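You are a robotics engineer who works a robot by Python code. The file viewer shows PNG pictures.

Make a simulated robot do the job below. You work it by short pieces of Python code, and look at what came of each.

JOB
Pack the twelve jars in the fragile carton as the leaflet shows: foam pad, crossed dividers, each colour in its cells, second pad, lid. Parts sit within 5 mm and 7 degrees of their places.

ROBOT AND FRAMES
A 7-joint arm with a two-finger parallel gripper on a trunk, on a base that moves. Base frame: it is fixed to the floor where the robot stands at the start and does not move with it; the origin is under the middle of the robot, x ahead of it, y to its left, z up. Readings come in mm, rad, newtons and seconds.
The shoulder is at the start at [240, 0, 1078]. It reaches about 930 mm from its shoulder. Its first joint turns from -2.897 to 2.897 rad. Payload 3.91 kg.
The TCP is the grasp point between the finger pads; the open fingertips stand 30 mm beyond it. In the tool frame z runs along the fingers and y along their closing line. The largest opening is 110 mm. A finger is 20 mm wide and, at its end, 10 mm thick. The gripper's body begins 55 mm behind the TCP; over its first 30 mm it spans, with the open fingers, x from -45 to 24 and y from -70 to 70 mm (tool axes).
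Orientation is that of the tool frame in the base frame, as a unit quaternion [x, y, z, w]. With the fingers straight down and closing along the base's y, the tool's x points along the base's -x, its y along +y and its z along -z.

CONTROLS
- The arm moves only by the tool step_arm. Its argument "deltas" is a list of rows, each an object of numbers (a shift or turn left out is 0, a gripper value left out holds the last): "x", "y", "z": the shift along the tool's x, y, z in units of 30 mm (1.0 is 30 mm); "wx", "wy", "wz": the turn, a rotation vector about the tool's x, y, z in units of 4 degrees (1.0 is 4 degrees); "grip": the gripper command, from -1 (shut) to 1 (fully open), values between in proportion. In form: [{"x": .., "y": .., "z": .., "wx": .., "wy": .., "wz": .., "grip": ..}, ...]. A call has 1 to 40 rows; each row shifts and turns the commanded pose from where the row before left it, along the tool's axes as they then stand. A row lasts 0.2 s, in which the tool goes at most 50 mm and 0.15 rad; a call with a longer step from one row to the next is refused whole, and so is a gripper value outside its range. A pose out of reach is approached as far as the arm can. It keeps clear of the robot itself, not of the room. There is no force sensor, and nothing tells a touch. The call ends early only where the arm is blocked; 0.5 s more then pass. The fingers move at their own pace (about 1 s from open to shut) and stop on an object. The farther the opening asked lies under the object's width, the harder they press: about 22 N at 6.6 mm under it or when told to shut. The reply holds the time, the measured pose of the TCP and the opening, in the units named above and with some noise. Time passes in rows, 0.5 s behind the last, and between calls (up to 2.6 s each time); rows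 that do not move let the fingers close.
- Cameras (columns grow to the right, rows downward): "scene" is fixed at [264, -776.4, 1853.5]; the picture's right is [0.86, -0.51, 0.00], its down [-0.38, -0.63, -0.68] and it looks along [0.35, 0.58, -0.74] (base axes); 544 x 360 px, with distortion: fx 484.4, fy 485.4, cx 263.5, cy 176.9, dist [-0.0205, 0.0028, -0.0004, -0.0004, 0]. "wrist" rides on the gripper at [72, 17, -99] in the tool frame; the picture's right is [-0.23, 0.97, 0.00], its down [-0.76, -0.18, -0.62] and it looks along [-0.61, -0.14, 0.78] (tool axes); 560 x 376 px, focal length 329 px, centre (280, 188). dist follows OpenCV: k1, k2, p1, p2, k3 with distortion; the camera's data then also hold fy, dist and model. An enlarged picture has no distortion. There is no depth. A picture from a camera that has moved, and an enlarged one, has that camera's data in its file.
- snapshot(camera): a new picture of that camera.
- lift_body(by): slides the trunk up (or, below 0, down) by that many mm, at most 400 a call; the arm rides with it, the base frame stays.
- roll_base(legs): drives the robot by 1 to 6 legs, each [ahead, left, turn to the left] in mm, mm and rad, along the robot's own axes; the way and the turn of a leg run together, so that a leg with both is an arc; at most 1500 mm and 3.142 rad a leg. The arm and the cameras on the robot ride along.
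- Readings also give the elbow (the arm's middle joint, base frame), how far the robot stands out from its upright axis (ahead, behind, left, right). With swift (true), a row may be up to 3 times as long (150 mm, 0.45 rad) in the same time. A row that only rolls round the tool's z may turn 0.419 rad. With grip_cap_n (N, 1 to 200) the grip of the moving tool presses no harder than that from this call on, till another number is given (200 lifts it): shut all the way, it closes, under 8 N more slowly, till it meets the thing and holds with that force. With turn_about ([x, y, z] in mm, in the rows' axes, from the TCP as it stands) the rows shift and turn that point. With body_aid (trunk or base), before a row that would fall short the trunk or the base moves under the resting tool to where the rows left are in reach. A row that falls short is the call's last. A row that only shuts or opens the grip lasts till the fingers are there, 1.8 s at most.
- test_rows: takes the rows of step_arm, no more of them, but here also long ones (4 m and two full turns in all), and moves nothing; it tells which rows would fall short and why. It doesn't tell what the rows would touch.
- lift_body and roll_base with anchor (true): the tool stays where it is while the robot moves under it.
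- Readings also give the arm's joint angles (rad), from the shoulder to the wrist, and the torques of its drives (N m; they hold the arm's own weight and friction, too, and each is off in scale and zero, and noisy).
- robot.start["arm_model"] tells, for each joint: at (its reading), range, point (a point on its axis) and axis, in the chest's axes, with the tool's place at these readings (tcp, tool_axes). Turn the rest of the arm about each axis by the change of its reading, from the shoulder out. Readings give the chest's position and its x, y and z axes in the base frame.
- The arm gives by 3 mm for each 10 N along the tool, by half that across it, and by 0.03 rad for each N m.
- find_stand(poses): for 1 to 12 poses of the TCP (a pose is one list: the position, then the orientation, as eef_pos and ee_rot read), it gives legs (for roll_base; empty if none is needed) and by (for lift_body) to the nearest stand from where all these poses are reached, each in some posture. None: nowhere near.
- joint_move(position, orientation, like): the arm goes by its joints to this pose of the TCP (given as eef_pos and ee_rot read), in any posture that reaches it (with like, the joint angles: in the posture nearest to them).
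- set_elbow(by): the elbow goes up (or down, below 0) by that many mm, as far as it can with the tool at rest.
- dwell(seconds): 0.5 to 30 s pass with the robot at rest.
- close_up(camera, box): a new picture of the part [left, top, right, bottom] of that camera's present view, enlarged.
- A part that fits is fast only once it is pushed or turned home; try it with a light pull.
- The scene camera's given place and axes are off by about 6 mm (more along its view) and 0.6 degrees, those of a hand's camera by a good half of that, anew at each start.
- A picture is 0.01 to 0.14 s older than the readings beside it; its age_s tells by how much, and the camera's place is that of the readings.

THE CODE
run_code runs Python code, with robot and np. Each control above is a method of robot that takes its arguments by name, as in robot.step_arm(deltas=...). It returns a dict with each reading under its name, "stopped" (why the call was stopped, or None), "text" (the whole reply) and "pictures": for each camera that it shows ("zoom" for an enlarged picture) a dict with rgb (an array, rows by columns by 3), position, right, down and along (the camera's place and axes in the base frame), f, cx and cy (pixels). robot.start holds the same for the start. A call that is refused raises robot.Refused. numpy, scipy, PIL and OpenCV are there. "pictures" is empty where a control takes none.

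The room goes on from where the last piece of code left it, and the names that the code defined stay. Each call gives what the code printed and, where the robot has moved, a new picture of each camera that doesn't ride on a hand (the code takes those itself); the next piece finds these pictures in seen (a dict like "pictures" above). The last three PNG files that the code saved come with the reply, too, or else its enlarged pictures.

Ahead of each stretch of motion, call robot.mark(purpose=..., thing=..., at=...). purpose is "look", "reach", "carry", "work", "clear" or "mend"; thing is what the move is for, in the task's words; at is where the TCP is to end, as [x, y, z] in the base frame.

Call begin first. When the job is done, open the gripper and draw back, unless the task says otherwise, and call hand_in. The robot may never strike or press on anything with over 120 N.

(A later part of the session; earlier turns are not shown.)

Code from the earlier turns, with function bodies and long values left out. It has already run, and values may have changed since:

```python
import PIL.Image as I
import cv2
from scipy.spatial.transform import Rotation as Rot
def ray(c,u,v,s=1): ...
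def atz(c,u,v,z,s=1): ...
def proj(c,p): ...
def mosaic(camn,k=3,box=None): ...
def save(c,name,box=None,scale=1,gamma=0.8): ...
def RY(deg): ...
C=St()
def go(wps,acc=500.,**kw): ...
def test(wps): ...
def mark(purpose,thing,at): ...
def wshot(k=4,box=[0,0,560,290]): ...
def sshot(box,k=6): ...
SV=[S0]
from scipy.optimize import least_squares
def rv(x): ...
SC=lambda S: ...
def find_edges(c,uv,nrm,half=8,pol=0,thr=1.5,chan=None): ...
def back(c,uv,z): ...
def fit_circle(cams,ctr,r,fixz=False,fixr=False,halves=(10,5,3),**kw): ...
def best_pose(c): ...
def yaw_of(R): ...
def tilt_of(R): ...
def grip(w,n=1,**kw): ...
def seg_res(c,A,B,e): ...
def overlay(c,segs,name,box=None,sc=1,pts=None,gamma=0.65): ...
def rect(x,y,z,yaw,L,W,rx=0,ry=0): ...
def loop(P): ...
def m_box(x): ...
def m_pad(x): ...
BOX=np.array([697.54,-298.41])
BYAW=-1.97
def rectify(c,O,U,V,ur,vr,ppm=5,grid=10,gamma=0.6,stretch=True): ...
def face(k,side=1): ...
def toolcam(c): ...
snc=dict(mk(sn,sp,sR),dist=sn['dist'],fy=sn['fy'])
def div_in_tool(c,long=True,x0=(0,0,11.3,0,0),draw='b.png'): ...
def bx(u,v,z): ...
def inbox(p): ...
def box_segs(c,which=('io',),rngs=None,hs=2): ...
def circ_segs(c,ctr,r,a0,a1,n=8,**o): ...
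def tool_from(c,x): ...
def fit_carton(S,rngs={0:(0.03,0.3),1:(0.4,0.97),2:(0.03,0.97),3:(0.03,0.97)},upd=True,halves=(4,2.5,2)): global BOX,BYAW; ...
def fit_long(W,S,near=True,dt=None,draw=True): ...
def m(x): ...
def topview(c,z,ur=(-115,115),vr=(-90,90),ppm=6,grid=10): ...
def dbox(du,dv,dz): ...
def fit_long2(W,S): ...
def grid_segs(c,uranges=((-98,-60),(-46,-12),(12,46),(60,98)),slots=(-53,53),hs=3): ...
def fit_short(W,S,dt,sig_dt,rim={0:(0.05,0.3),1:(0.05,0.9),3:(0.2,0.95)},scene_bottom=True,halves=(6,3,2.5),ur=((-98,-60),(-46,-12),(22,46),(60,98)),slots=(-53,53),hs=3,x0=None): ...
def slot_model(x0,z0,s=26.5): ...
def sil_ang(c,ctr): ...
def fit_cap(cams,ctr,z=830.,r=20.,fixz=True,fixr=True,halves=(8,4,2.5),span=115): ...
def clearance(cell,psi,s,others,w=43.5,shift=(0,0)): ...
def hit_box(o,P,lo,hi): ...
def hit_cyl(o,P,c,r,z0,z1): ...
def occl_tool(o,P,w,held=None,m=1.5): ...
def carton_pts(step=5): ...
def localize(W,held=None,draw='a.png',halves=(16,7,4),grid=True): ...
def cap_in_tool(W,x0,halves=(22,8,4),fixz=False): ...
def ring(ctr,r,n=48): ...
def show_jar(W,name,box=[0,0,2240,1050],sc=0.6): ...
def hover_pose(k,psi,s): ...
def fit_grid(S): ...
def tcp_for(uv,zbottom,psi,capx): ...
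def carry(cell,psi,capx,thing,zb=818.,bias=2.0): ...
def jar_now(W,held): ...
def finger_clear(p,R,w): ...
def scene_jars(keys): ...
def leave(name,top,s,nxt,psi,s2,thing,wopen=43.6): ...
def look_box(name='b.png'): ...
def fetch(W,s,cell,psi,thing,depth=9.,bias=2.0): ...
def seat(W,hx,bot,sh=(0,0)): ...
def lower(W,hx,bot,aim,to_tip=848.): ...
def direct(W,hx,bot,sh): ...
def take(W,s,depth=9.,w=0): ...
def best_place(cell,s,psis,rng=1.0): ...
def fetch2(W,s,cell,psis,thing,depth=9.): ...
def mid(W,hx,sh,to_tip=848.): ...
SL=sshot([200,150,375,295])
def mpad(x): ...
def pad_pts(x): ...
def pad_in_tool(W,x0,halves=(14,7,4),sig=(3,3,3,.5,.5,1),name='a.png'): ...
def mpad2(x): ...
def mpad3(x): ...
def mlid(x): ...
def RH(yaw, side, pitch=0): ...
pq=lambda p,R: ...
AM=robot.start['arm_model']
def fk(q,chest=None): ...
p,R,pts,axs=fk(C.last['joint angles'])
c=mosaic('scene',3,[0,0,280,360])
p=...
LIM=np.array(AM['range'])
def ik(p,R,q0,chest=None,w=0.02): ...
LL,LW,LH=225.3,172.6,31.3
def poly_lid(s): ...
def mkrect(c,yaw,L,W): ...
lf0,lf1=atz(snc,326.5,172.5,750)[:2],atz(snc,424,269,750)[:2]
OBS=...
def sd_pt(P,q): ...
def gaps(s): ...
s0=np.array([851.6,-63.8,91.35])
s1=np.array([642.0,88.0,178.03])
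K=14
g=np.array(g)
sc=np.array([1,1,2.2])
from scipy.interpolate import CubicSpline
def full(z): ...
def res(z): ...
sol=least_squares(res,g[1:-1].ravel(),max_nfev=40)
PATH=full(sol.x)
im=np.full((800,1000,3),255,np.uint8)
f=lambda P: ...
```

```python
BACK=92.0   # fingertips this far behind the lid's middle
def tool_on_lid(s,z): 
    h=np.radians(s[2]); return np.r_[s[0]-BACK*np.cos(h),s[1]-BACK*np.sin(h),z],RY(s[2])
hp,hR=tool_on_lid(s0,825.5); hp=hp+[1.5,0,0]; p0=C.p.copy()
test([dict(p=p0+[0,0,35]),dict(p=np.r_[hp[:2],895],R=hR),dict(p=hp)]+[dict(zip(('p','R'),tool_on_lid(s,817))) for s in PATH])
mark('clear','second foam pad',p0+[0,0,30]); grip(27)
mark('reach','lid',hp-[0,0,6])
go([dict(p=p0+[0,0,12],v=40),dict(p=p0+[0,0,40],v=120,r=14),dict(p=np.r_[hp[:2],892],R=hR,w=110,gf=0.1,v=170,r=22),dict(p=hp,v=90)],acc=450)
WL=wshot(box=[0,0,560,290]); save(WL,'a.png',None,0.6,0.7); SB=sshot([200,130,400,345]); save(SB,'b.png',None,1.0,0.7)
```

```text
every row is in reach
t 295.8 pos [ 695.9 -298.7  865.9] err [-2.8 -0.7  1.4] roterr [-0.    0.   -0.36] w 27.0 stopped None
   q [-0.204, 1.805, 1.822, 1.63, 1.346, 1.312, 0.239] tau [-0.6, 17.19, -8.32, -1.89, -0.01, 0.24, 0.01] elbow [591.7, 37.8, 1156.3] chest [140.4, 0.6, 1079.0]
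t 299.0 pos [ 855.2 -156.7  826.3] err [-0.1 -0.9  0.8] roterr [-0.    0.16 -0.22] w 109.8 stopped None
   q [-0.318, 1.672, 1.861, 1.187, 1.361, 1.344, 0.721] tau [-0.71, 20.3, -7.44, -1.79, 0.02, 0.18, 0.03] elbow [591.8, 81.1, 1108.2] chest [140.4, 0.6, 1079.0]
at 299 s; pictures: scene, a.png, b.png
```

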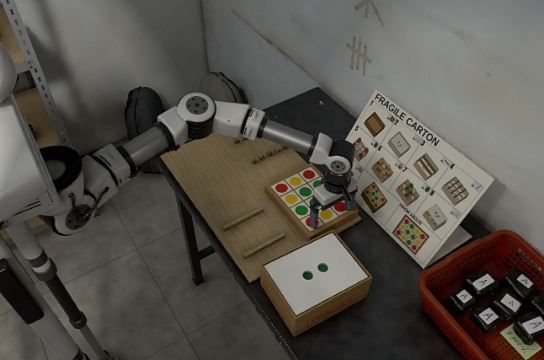

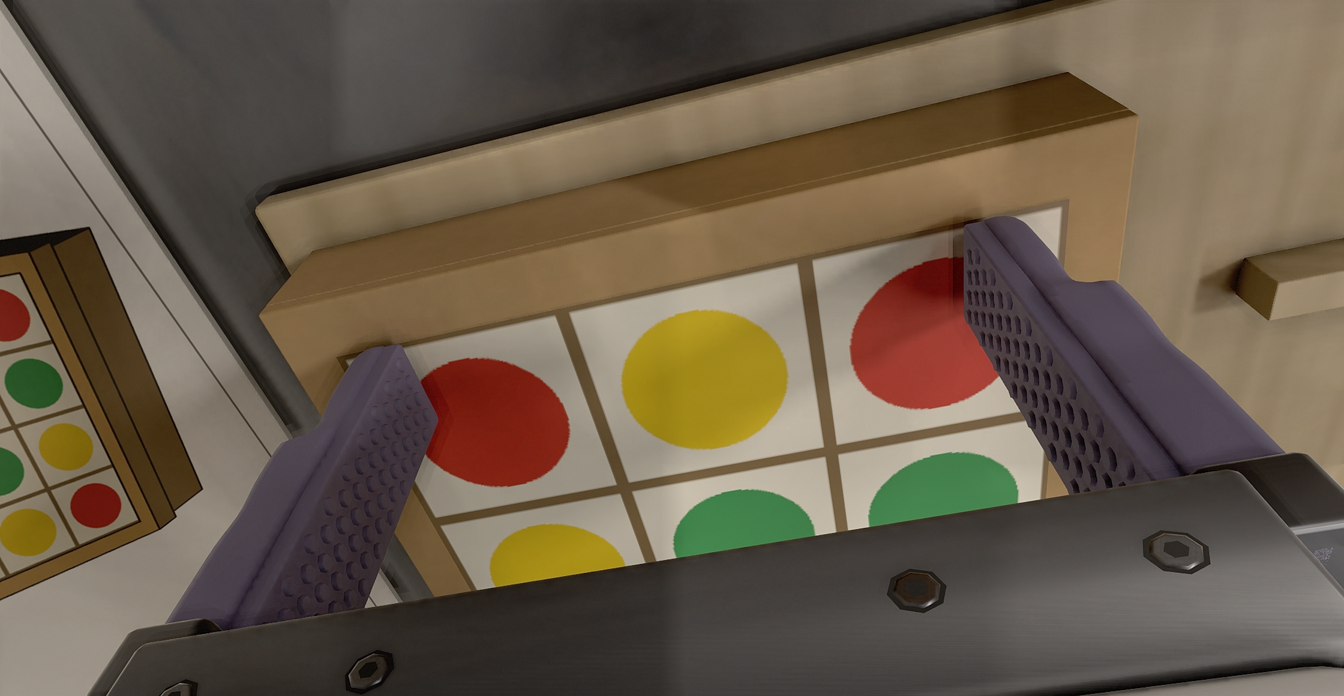

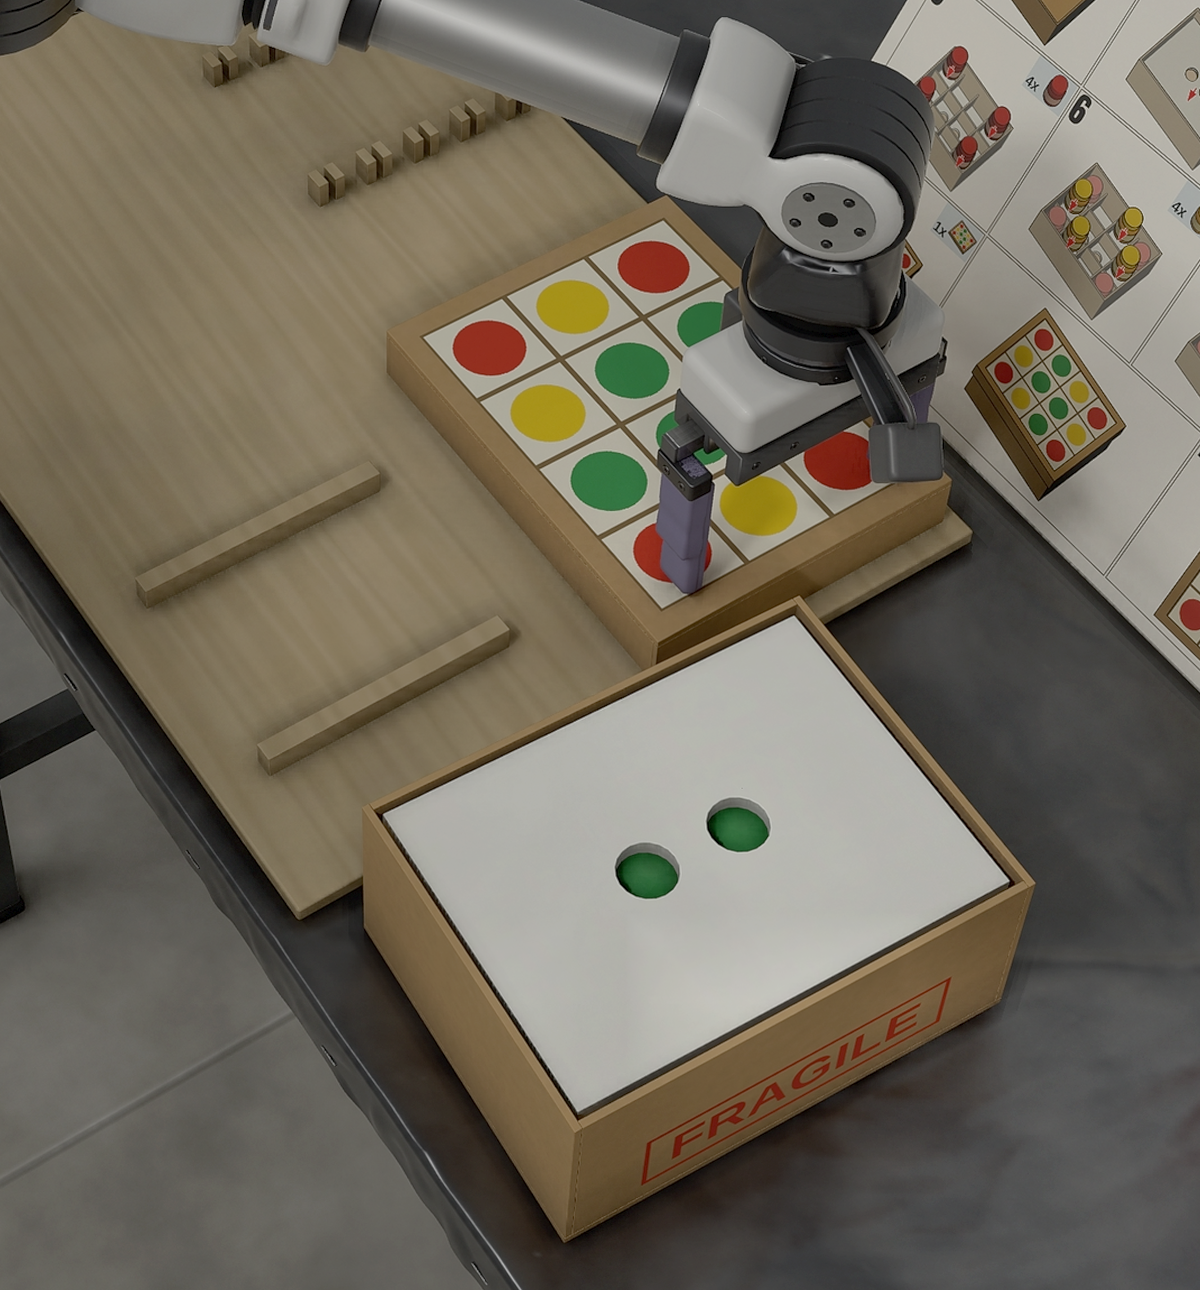

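```python
cs=SC(SL); Rl=rv([0,0,91.35]); ctr=np.array([851.6,-63.78,790.43]); DOTS=[]
for u in (-76.5,-25.5,25.5,76.5):
    for v in (-51,0,51):
        x,med,n=fit_circle([cs],ctr+Rl@[u,v,0],18.5,fixz=True,halves=(8,4,3)); q=Rl.T@(x[:3]-ctr); DOTS.append([q[0],q[1],x[3]]); print(q[:2].round(2),round(x[3],2),round(med,2),end=' | ')
DOTS=np.array(DOTS); print()
```

```text
[-74.74 -50.38] 18.11 0.04 | [-74.89  -0.22] 18.04 0.03 | [-75.   49.9] 18.09 0.02 | [-24.56 -50.42] 18.05 0.03 | [-24.72  -0.24] 18.14 0.03 | [-24.88  49.9 ] 18.12 0.03 | [ 25.62 -50.44] 18.11 0.03 | [25.48 -0.28] 18.12 0.03 | [25.29 49.89] 18.04 0.03 | [ 75.75 -50.43] 18.08 0.03 | [75.61 -0.27] 18.03 0.03 | [75.46 49.89] 18.09 0.03 | 
at 299 s; pictures: none, as the robot has not moved
```

```python
def lid_model():
    P=[];T=[];Nn=[];kind=[]
    for u in (-1.5,-0.5,0.5,1.5):
        for v in (-1,0,1):
            for a in np.radians(np.arange(0,360,15.)): P.append([u*50.17+18.08*np.cos(a),v*50.17+18.08*np.sin(a),0.52]);T.append([-np.sin(a),np.cos(a),0]);Nn.append([0,0,1]);kind.append(0)
    for sg in (1,-1):
        for t in np.arange(-108,109,4.):
            P.append([t,sg*LW/2,0]);T.append([1,0,0]);Nn.append([0,0,0]);kind.append(1)
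            P.append([t,sg*LW/2,-LH]);T.append([1,0,0]);Nn.append([0,sg,0]);kind.append(2)
        for t in np.arange(-82,83,4.):
            P.append([sg*LL/2,t,0]);T.append([0,1,0]);Nn.append([0,0,0]);kind.append(1)
            P.append([sg*LL/2,t,-LH]);T.append([0,1,0]);Nn.append([sg,0,0]);kind.append(2)
    return map(np.array,(P,T,Nn,kind))
LP,LT,LN,LK=lid_model()
def arm_hides(o,P,q,chest):
    _,_,pts,_=fk(q,chest); h=np.zeros(len(P),bool); tt=np.linspace(0,1,25)
    for a,b,r in ((pts[1],pts[3],62),(pts[3],pts[5],58),(pts[5],pts[6],60)):
        for t in tt:
            s=a+t*(b-a); d=P-o; L=np.linalg.norm(d,axis=1); k=((s-o)@d.T)/L; h|=(np.linalg.norm(s-o)**2-k**2<r*r)&(k<L)
    return h
def lid_vis(c,p,R,tool,w,read=None):
    Pw=p+LP@R.T; o=c['position']; d=o-Pw; nw=LN@R.T; cosv=(d*nw).sum(1)/np.linalg.norm(d,axis=1)
    ol=R.T@(o-p); k=np.where(LK==1,True,cosv>0.12)
    if ol[2]<8:
        for i in np.where(LK==1)[0]:
            n=np.array([0,np.sign(LP[i,1]),0]) if LT[i,0] else np.array([np.sign(LP[i,0]),0,0]); k[i]=(ol-LP[i])@n>5
    tp,tR=tool; ot=tR.T@(o-tp); k&=~occl_tool(ot,(Pw-tp)@tR,w,m=2.0)
    if read is not None:
        k&=~arm_hides(o,Pw,read['joint angles'],read['chest position']); k&=~hit_box(ot,(Pw-tp)@tR,(20,-8,-150),(100,40,-85))
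    k&=~hit_box(inbox(o),(Pw-np.r_[BOX,0])@rv([0,0,BYAW]),(-108,-81.5,750),(108,81.5,844.5))
    uv=proj(c,Pw); H,Wd=c['rgb'].shape[:2]
    return k&(uv[:,0]>15)&(uv[:,1]>15)&(uv[:,0]<Wd-15)&(uv[:,1]<H-15)&((Pw-o)@c['along']>25)
def fit_lid(views,p,R,sig=(3,3,3,1,1,1),halves=(12,6,3),draw=(),wk=(1,0.7,0.5)):
    # views: (cam, (tool p,R), opening, read or None)
    x=np.zeros(6); sig=np.array(sig,float); pose=lambda y:(p+y[:3],rv(y[3:])@R); wk=np.array(wk,float)
    for h in halves:
        D=[]
        for c,tool,w,read in views:
            pp,RR=pose(x); k=lid_vis(c,pp,RR,tool,w,read); Pw=pp+LP[k]@RR.T; uv=proj(c,Pw); t=proj(c,Pw+0.1*LT[k]@RR.T)-uv; t/=np.linalg.norm(t,axis=1)[:,None]; n=np.stack([t[:,1],-t[:,0]],1)
            e,ok=find_edges(c,uv,n,h,thr=0.7); scl=((Pw-c['position'])@c['along'])/c['f']*wk[LK[k]]
            D.append((c,LP[k][ok],e[ok],n[ok],scl[ok]))
        def res(y):
            pp,RR=pose(y); return np.concatenate([((proj(c,pp+P@RR.T)-e)*n).sum(1)*s for c,P,e,n,s in D])
        fs=0.2 if h<8 else 0.8
        def rho(y): r=res(y); return np.r_[np.sign(r)*fs*np.sqrt(np.log1p((r/fs)**2)),y/sig*0.3]
        x=least_squares(rho,x).x
    pp,RR=pose(x); print('lid fit d',x,'n',[len(d[1]) for d in D],'med',round(float(np.median(abs(res(x)))),2))
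    for (c,P,e,n,s),dr in zip(D,draw):
        if dr: overlay(c,[],dr[0],dr[1],dr[2],pts=[proj(c,pp+P@RR.T)])
    return pp,RR
def lid_in_tool(W,lp,lR,draw=('a.png',None,0.6),**kw):
    return fit_lid([(toolcam(W),(np.zeros(3),np.eye(3)),W['read']['gripper_width'],None)],lp,lR,draw=[draw],**kw)
def lid_scene(S,lp,lR,draw=('b.png',None,1.0),**kw):
    rd=S['read']; return fit_lid([(SC(S),(np.array(rd['eef_pos']),Rot.from_quat(rd['ee_rot']).as_matrix()),rd['gripper_width'],rd)],lp,lR,draw=[draw],**kw)
eul=lambda R:Rot.from_matrix(R).as_euler('ZYX',degrees=True).round(2)
lp,lR=lid_scene(SB,np.array([851.6,-63.78,790.43]),rv([0,0,91.35]),sig=(3,3,.3,.1,.1,1),halves=(6,3)); print(lp,eul(lR))
p,R=best_pose(WL); tp,tR=lid_in_tool(WL,R.T@(lp-p),R.T@lR,halves=(16,7,4)); print('in tool',tp,np.degrees(Rot.from_matrix(tR@(RY(0).T).T).as_rotvec()))
Rtool=lR@tR.T; ptool=lp-Rtool@tp; print('tool',ptool,'err',ptool-C.p,np.degrees(Rot.from_matrix(Rtool@C.R.T).as_rotvec()))
```

```text
lid fit d [-0.02  0.   -0.02  0.03 -0.08  0.02] n [324] med 0.04
[851.58 -63.78 790.41] [91.37 -0.02 -0.08]
lid fit d [ 0.77  0.47  0.04 -0.06 -0.27  0.07] n [174] med 0.05
in tool [-92.53   2.13  35.49] [ 0.18 -0.28 -0.18]
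tool [ 855.69 -156.08  826.32] err [ 0.43 -0.3   0.82] [-0.26  0.1  -0.16]
at 299 s; pictures: b.png, a.png
```

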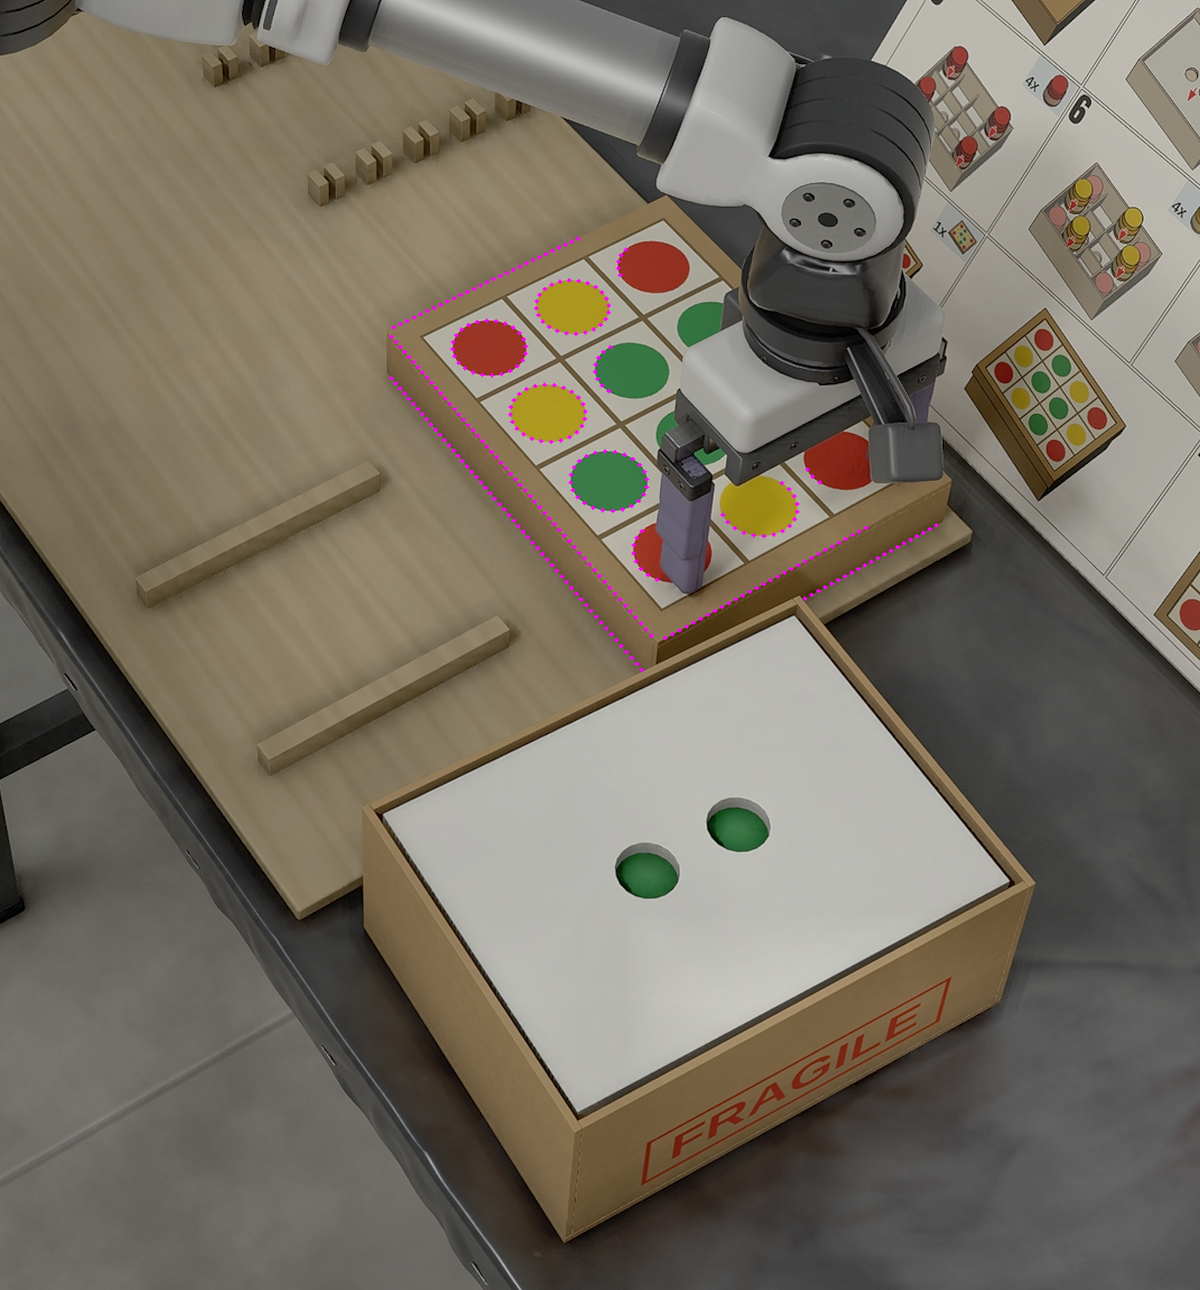

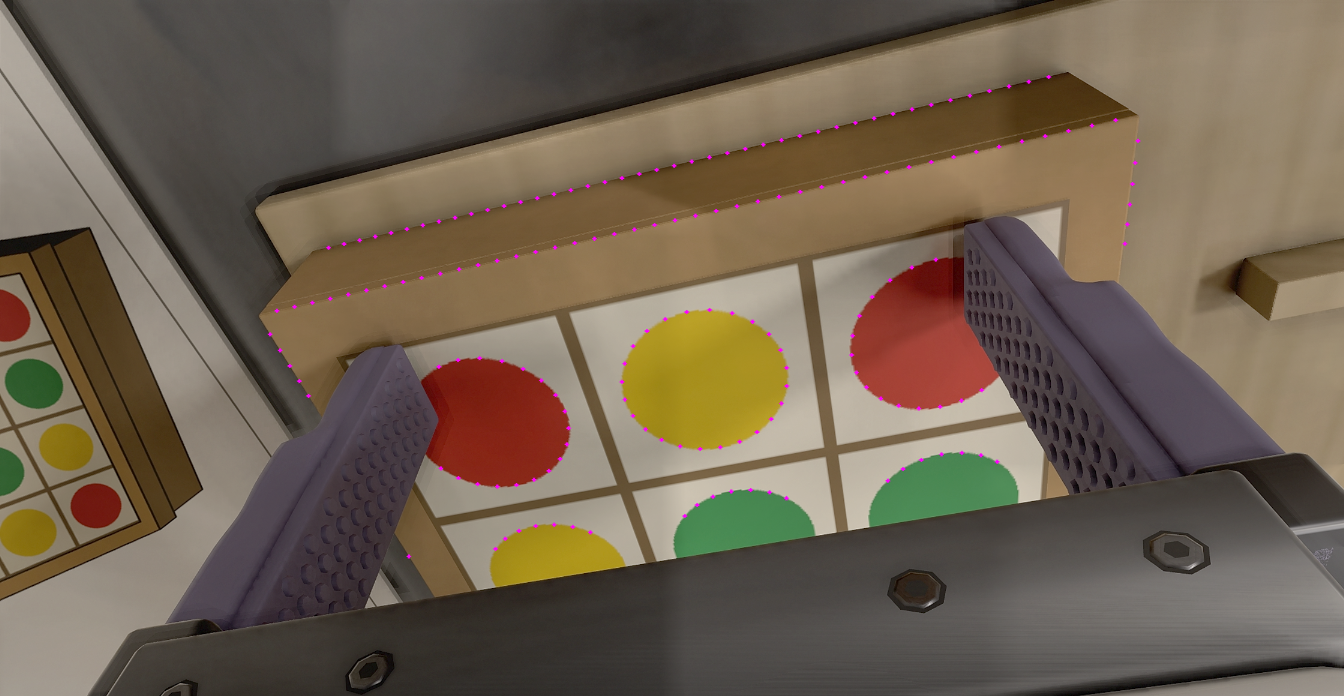

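```python
cs=SC(SB)
im=rectify(cs,[0,0,774.0],[0,-1,0],[1,0,0],(-190,-140),(780,830),ppm=12,grid=10,gamma=0.7); im2=rectify(cs,[0,0,772.8],[0,-1,0],[1,0,0],(-10,40),(695,745),ppm=12,grid=10,gamma=0.7); I.fromarray(np.hstack([im,im2])).save('b.png')
A_=np.array([720.1,-7.6]);B_=np.array([793.3,165.0])
def sdl(s,q):
    h=np.radians(s[...,2]); d=q-s[...,:2]; u=abs(d[...,0]*np.cos(h)+d[...,1]*np.sin(h))-LL/2; v=abs(-d[...,0]*np.sin(h)+d[...,1]*np.cos(h))-LW/2
    return np.hypot(np.maximum(u,0),np.maximum(v,0))+np.minimum(np.maximum(u,v),0)
def corners(s):
    h=np.radians(s[:,2]); e=np.stack([np.cos(h),np.sin(h)],1); f=np.stack([-e[:,1],e[:,0]],1)
    return {k:s[:,:2]+a*e*LL/2+b*f*LW/2 for k,(a,b) in dict(FL=(1,1),FR=(1,-1),RL=(-1,1),RR=(-1,-1)).items()}
def clear(s):
    c=corners(s); railpts=[A_+t*np.array([-130,-3.2]) for t in np.linspace(0,1,14)]; postpts=[B_+t*np.array([131,3.2]) for t in np.linspace(0,1,28)]
    return np.min([sdl(s,q) for q in railpts],0),np.min([sdl(s,q) for q in postpts],0),977-c['RR'][:,0],np.minimum(c['RL'][:,1],c['RR'][:,1])+219
s1=np.array([641.0,97.0,173.0]); tk=np.linspace(0,1,11); td=np.linspace(0,1,121)
L=np.r_[0,np.cumsum(np.linalg.norm(np.diff(PATH,axis=0)*sc,axis=1))]; g=np.stack([np.interp(tk*L[-1],L,PATH[:,i]) for i in range(3)],1)
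def dense(z): return CubicSpline(tk,np.vstack([s0,z.reshape(-1,3),s1]))(td)
def res(z):
    Q=dense(z); a,b,l,k=clear(Q); m=lambda x:np.maximum(x,0)
    return np.r_[m(7.2-a)**2*0.6,m(7.2-b)**2*0.6,m(18-l),m(20-k),(np.diff(Q,axis=0)*sc).ravel()*0.35,(np.diff(Q,2,axis=0)*sc).ravel()*9]
sol=least_squares(res,g[1:-1].ravel()); DP=dense(sol.x); a,b,l,k=clear(DP)
for i in range(0,121,6): print(i,DP[i].round(1),a[i].round(1),b[i].round(1),l[i].round(1),k[i].round(1))
print(a.min(),b.min(),l.min(),k.min())
```

```text
0 [851.6 -63.8  91.4] 43.8 117.5 36.5 40.5
6 [846.3 -54.5  93.6] 36.7 104.9 37.5 46.6
12 [841.2 -45.1  96.3] 30.0 91.7 37.7 52.5
18 [836.4 -35.4  99.6] 23.7 77.6 36.8 58.2
24 [831.9 -25.4 103.9] 17.9 62.6 34.3 63.6
30 [827.9 -14.8 109.6] 12.9 46.7 30.0 69.1
36 [825.2  -2.7 118.1] 8.7 29.0 22.6 76.3
42 [823.8  11.9 130.1] 5.6 11.9 14.6 89.2
48 [821.4  28.4 142.2] 4.3 4.3 13.7 110.2
54 [815.5  45.3 151. ] 6.2 7.6 21.1 134.2
60 [805.5  59.1 156.8] 8.7 6.2 34.0 154.4
66 [791.3  67.3 160.5] 8.1 6.4 50.7 167.4
72 [774.8  72.6 162.5] 6.6 7.4 68.8 175.4
78 [757.6  78.1 162.9] 6.6 7.3 86.3 181.5
84 [740.2  84.  162.7] 7.2 6.8 103.5 187.1
90 [722.7  89.8 162.6] 7.4 6.6 121.0 192.8
96 [705.3  94.6 163. ] 7.2 6.7 138.8 198.2
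102 [688.4  97.8 164.2] 6.5 6.9 156.8 203.2
108 [672.   99.2 166.3] 6.1 6.4 175.1 207.7
114 [656.2  99.  169.2] 6.4 10.5 194.0 212.1
120 [641.  97. 173.] 7.9 30.2 213.7 216.6
4.273209857850176 2.693131756066876 12.98867127696792 40.54806053080168
at 299 s; pictures: b.png
```

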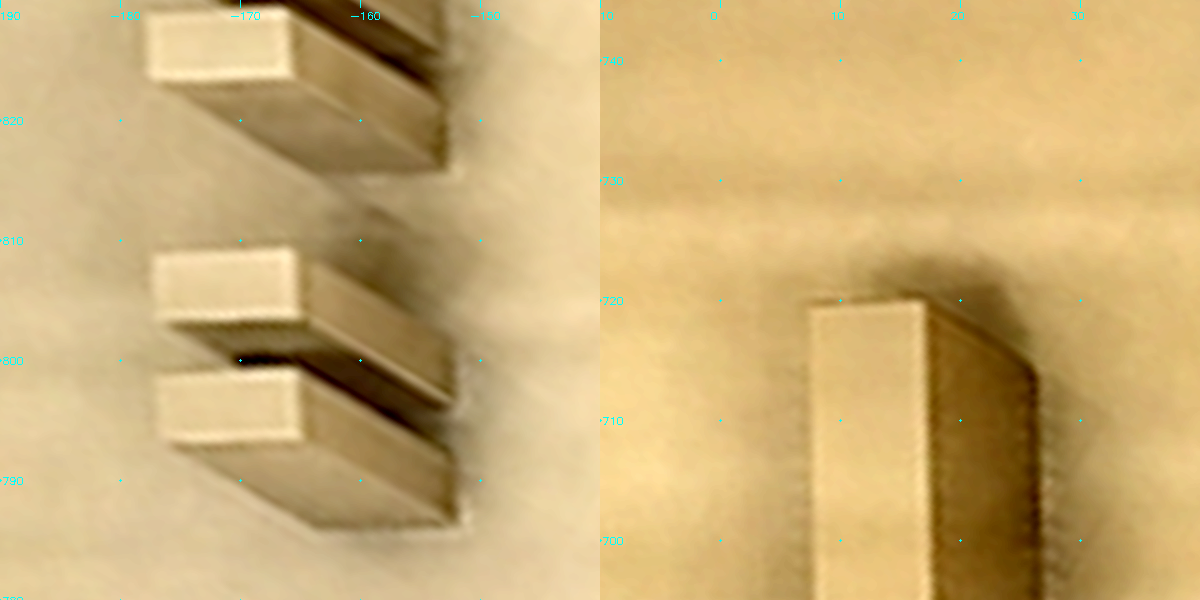

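```python
def carry_with(s_from,s_to,p,R,z):
    Q=rv([0,0,s_to[2]-s_from[2]]); q=Q@np.r_[p[:2]-s_from[:2],0]+np.r_[s_to[:2],z]; return q,Q@R
def slide(snow,i0,i1,z,v=55,fade=8,pre=()):
    off=snow-DP[i0]; wps=list(pre)
    for i in list(range(i0+2,i1,2))+[i1]:
        s=DP[i]+off*max(0,1-(i-i0)/fade); q,Q=carry_with(snow,s,C.p,C.R,z); wps.append(dict(p=q,R=Q,v=v,r=3))
    return go(wps,acc=150)
def track(sg,tp,tR):
    S=sshot([185,115,375,290]); W=wshot(); p,R=best_pose(W)
    tp,tR=lid_in_tool(W,tp,tR,halves=(24,12,6,3),sig=(6,6,2,.5,.5,3)); g=p+R@tp; h=eul(R@tR)[0]
    lp,lR=lid_scene(S,np.r_[g[:2],790.42],rv([0,0,h]),sig=(3,3,.1,.05,.05,1)); s=np.r_[lp[:2],eul(lR)[0]%360]
    print('in tool',tp,np.degrees(Rot.from_matrix(tR@RY(0)).as_rotvec()),'\nlid',s,'planned',sg,'clear',[round(float(x[0]),1) for x in clear(s[None])]); return s,tp,tR
ZP=817.0
mark('work','lid',carry_with(s0,s1,C.p,C.R,820.5)[0])
snow=np.array([851.58,-63.78,91.37])
slide(snow,0,34,ZP,pre=[dict(p=np.r_[C.p[:2],ZP],v=14)])
snow,tp,tR=track(DP[34],np.r_[tp[:2],30.0],tR)
```

```text
t 302.9 pos [863.5 -91.2 820.3] err [-2.5 -1.3  3.3] roterr [ 0.06  0.1  -0.47] w 109.8 stopped None
   q [-0.424, 1.681, 1.888, 1.201, 1.347, 1.319, 0.415] tau [-2.37, 17.61, -4.66, -2.28, 0.31, 0.47, -0.06] elbow [583.7, 118.2, 1106.9] chest [140.0, 0.6, 1079.1]
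lid fit d [ 0.21 -0.77  0.27 -0.2   0.1   0.3 ] n [147] med 0.05
lid fit d [ 2.04  0.39 -0.    0.02 -0.07 -0.21] n [428] med 0.06
in tool [-92.32   1.36  30.27] [-0.02 -0.18  0.13] 
lid [826.98  -7.18 114.05] planned [825.95  -7.   114.89] clear [11.5, 35.8, 25.3, 73.8]
at 303 s; pictures: scene, a.png, b.png
```

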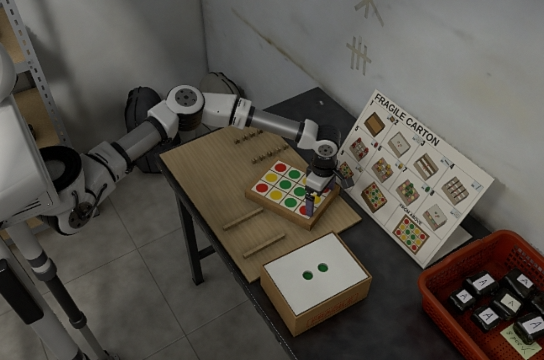

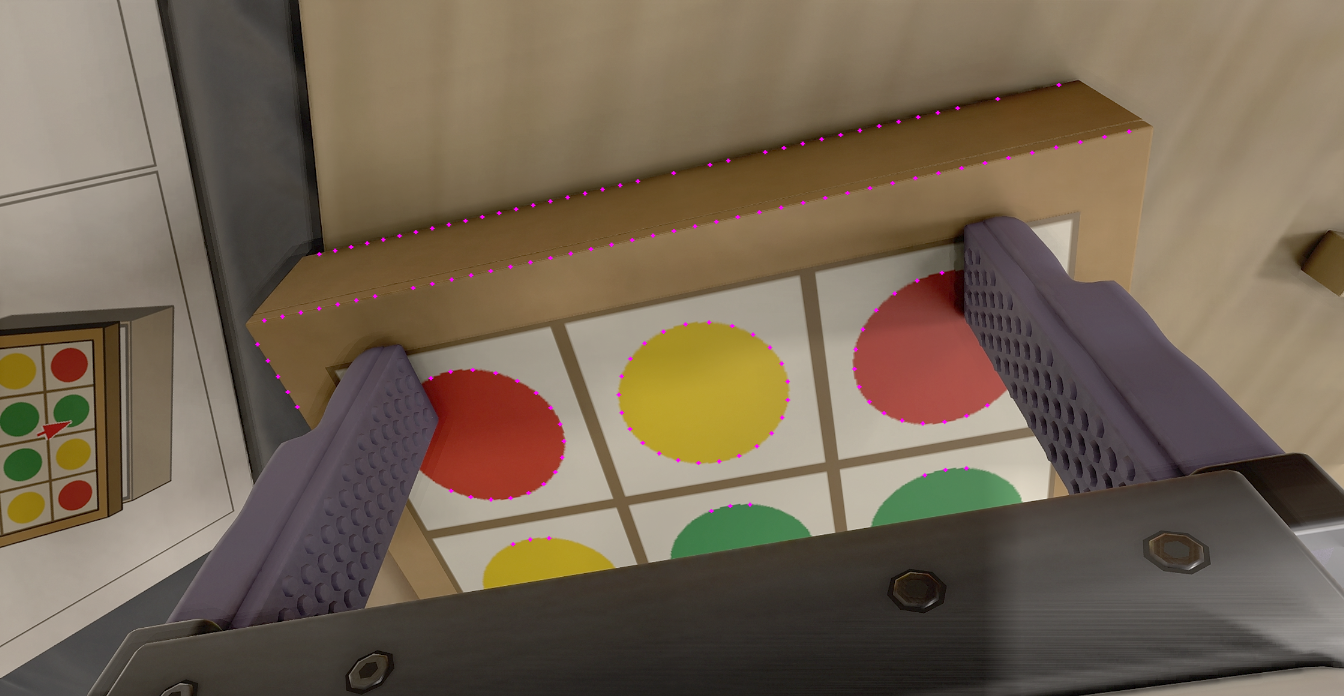

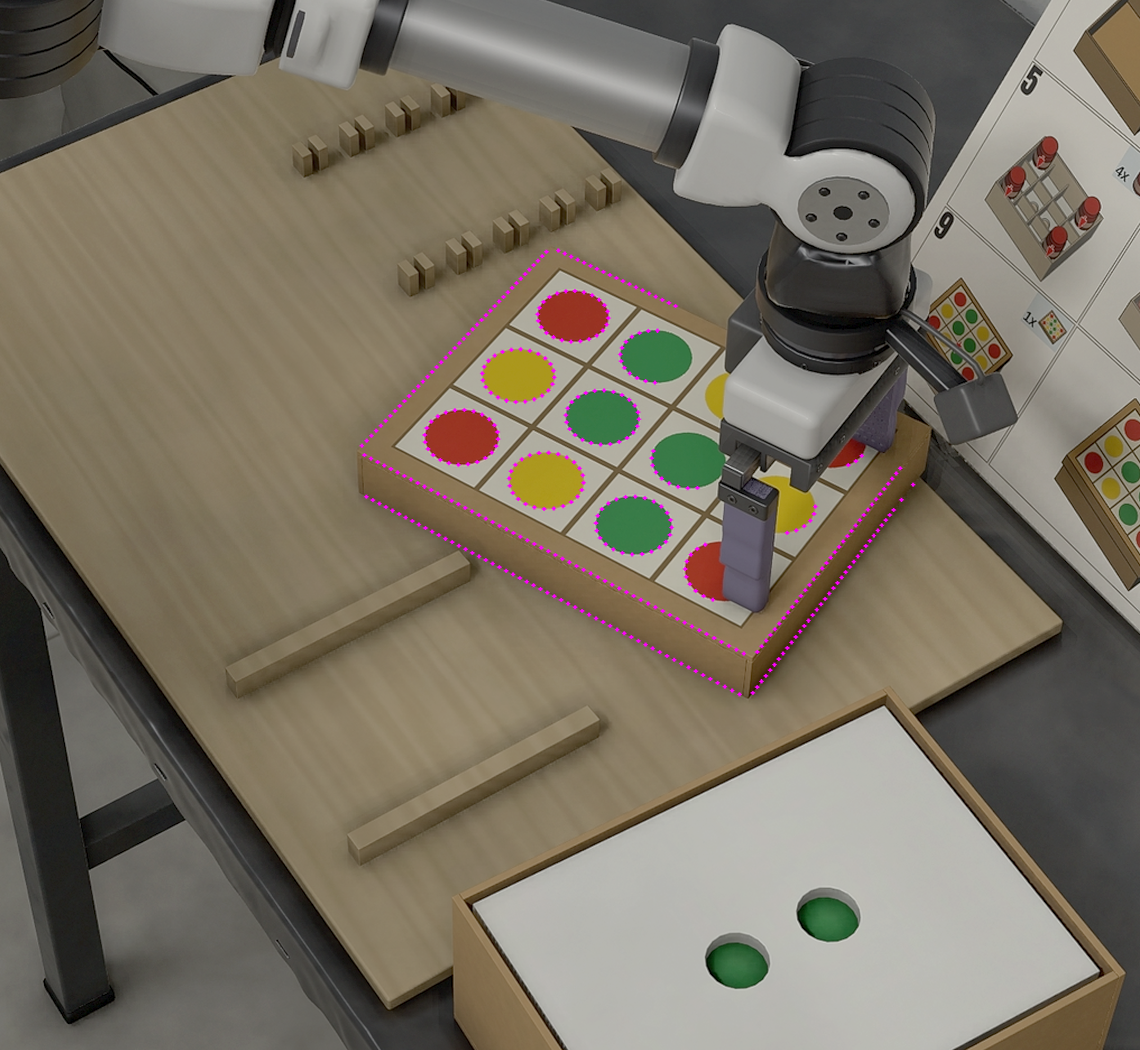

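```python
o,d=ray(snc,376,89.3); n=np.r_[(lf1-lf0)/np.linalg.norm(lf1-lf0),0]; tl=o+d*((np.r_[lf0,750]-o)@n)/(d@n); print('leaflet top left',tl)
lean=(tl[0]-lf0[0])/(tl[2]-750); xs=[]
for i in range(34,121,2):
    q,Q=carry_with(snow,DP[i],C.p,C.R,820); cam=q+Q@np.array([104,16,-92]); xs.append(lf0[0]+lean*(cam[2]-750)-cam[0])
print('camera to leaflet',min(xs))
assert min(xs)>30
slide(snow,34,64,ZP,fade=8)
snow,tp,tR=track(DP[64],tp,tR)
```

```text
leaflet top left [1126.7    24.71 1011.05]
camera to leaflet 88.11922493223483
t 308.2 pos [880.6  34.8 821.1] err [-2.2 -0.2  4.1] roterr [-0.6  -0.13  0.1 ] w 109.8 stopped None
   q [-0.588, 1.691, 1.925, 1.138, 1.295, 1.299, -0.148] tau [-1.91, 18.12, -4.26, -2.57, 0.85, 0.79, 0.17] elbow [556.2, 174.1, 1109.1] chest [140.0, 0.5, 1079.0]
lid fit d [-1.3  -3.36  2.79  0.   -0.13  0.73] n [14] med 0.07
lid fit d [-0.42 -0.65  0.    0.01  0.   -0.3 ] n [135] med 0.46
in tool [-93.62  -2.01  33.07] [-0.02 -0.31  0.85] 
lid [792.86  66.63 159.27] planned [796.42  65.13 159.5 ] clear [8.9, 5.9, 48.2, 165.0]
at 308 s; pictures: scene, a.png, b.png
```

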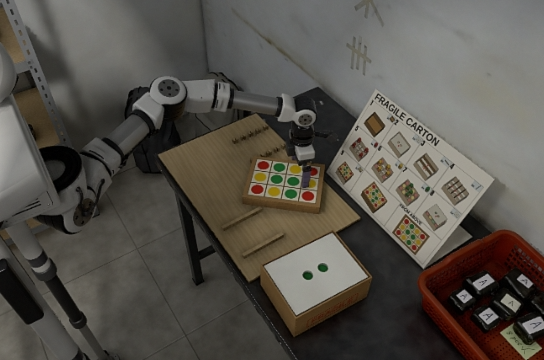

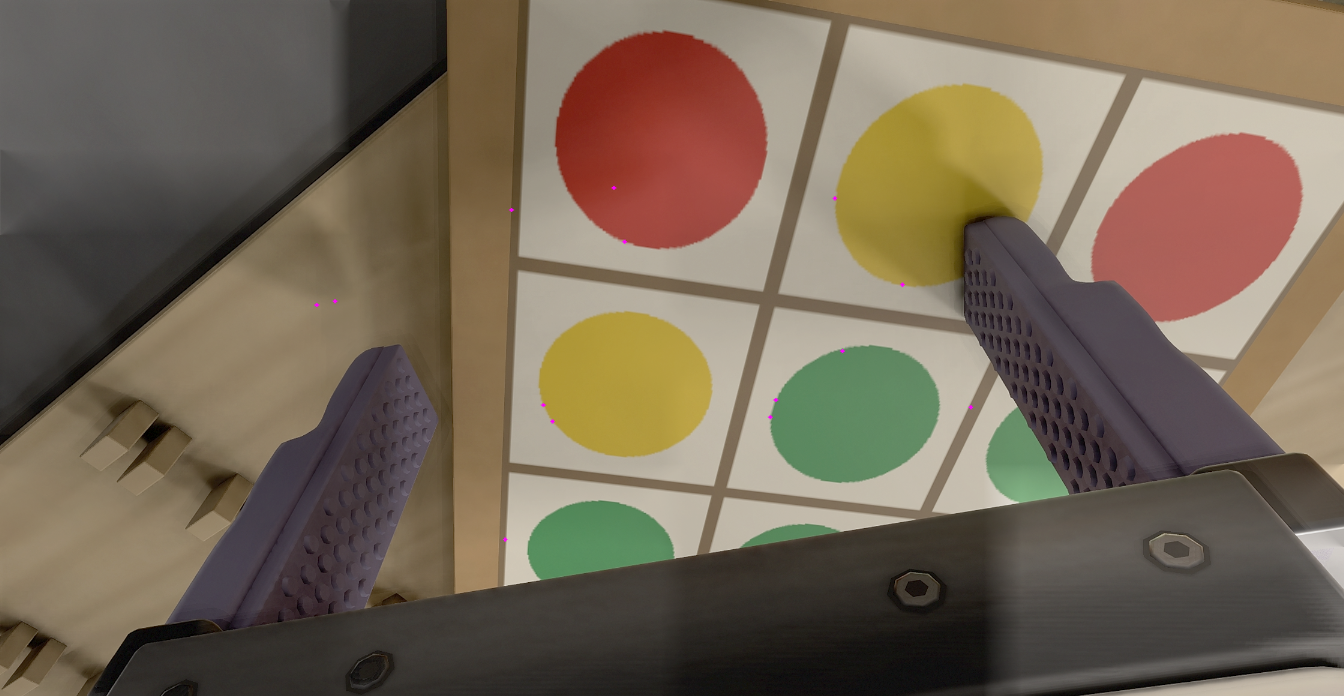

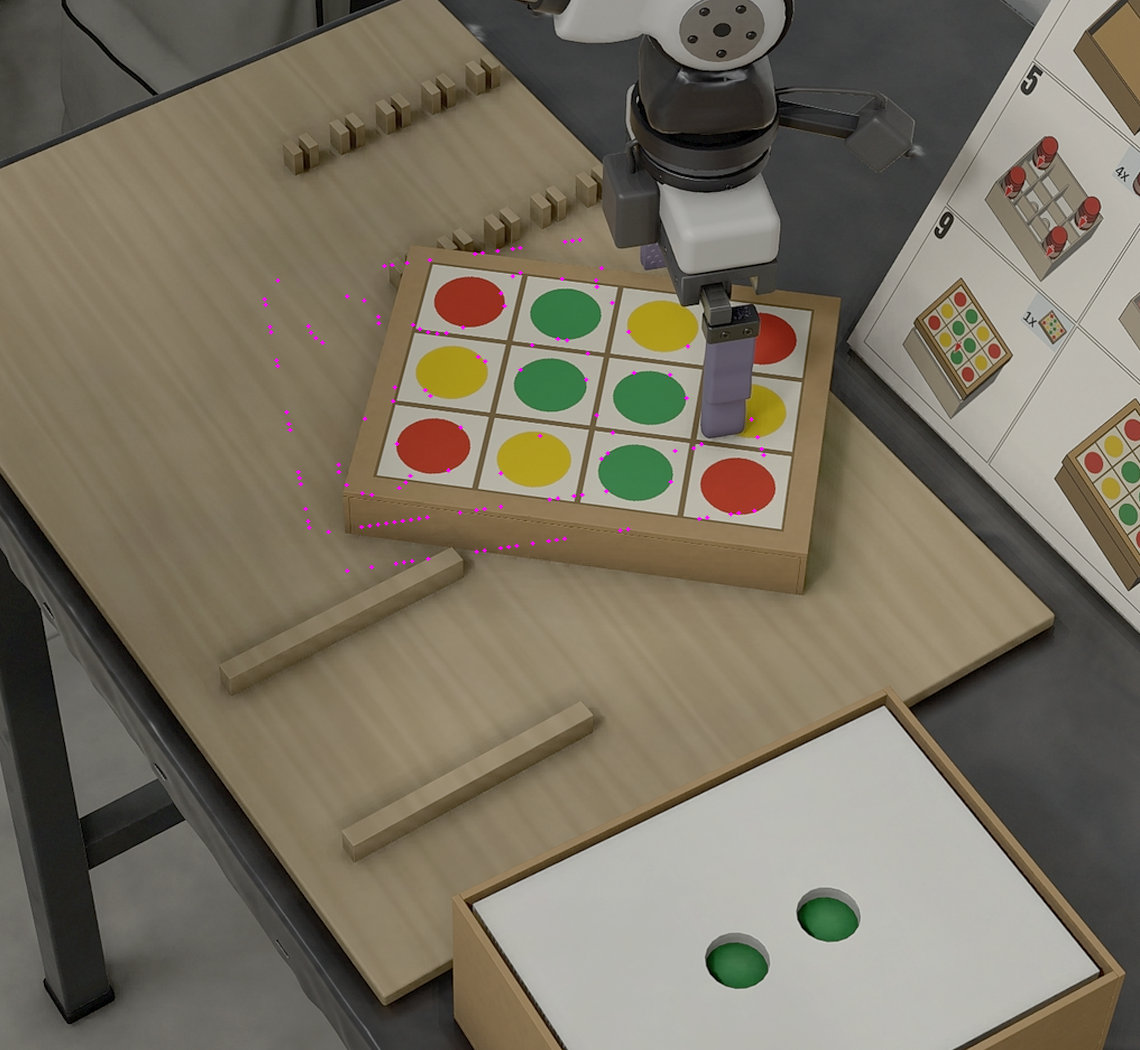

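```python
S=SV[-1]; cs=SC(S)
cn=back(cs,np.array([[345,492],[408,248],[841,298],[807,554.]]),790.4); print(cn)
c0=cn.mean(0); hd=np.degrees(np.arctan2(*((cn[0]+cn[1])-(cn[2]+cn[3]))[[1,0]]))
lp,lR=lid_scene(S,c0,rv([0,0,hd]),sig=(3,3,1,.5,.5,1),draw=('a.png',[300,180,900,650],2.0)); snow=np.r_[lp[:2],eul(lR)[0]%360]; print(lp,eul(lR),corners(snow[None]))
im=rectify(cs,[0,0,774.0],[0,-1,0],[1,0,0],(-200,-140),(770,830),ppm=10,grid=10,gamma=0.7); im2=rectify(cs,[0,0,772.8],[0,-1,0],[1,0,0],(-20,40),(690,750),ppm=10,grid=10,gamma=0.7); I.fromarray(np.hstack([im,im2])).save('b.png')
im=rectify(cs,[0,0,774.0],[0,-1,0],[1,0,0],(-310,150),(540,1000),ppm=2.6,grid=20,gamma=0.7); I.fromarray(im).save('c.png')
```

```text
[[ 684.23   40.04  790.4 ]
 [ 795.8   169.06  790.4 ]
 [ 966.93   20.73  790.4 ]
 [ 851.85 -108.45  790.4 ]]
lid fit d [ 0.8   1.19 -0.6   0.13 -0.18 -0.37] n [474] med 0.06
[825.51  31.53 789.8 ] [138.41   0.05  -0.22] {'FL': array([[683.97,  41.76]]), 'FR': array([[798.54, 170.85]]), 'RL': array([[ 852.47, -107.79]]), 'RR': array([[967.04,  21.3 ]])}
at 308 s; pictures: a.png, b.png, c.png
```

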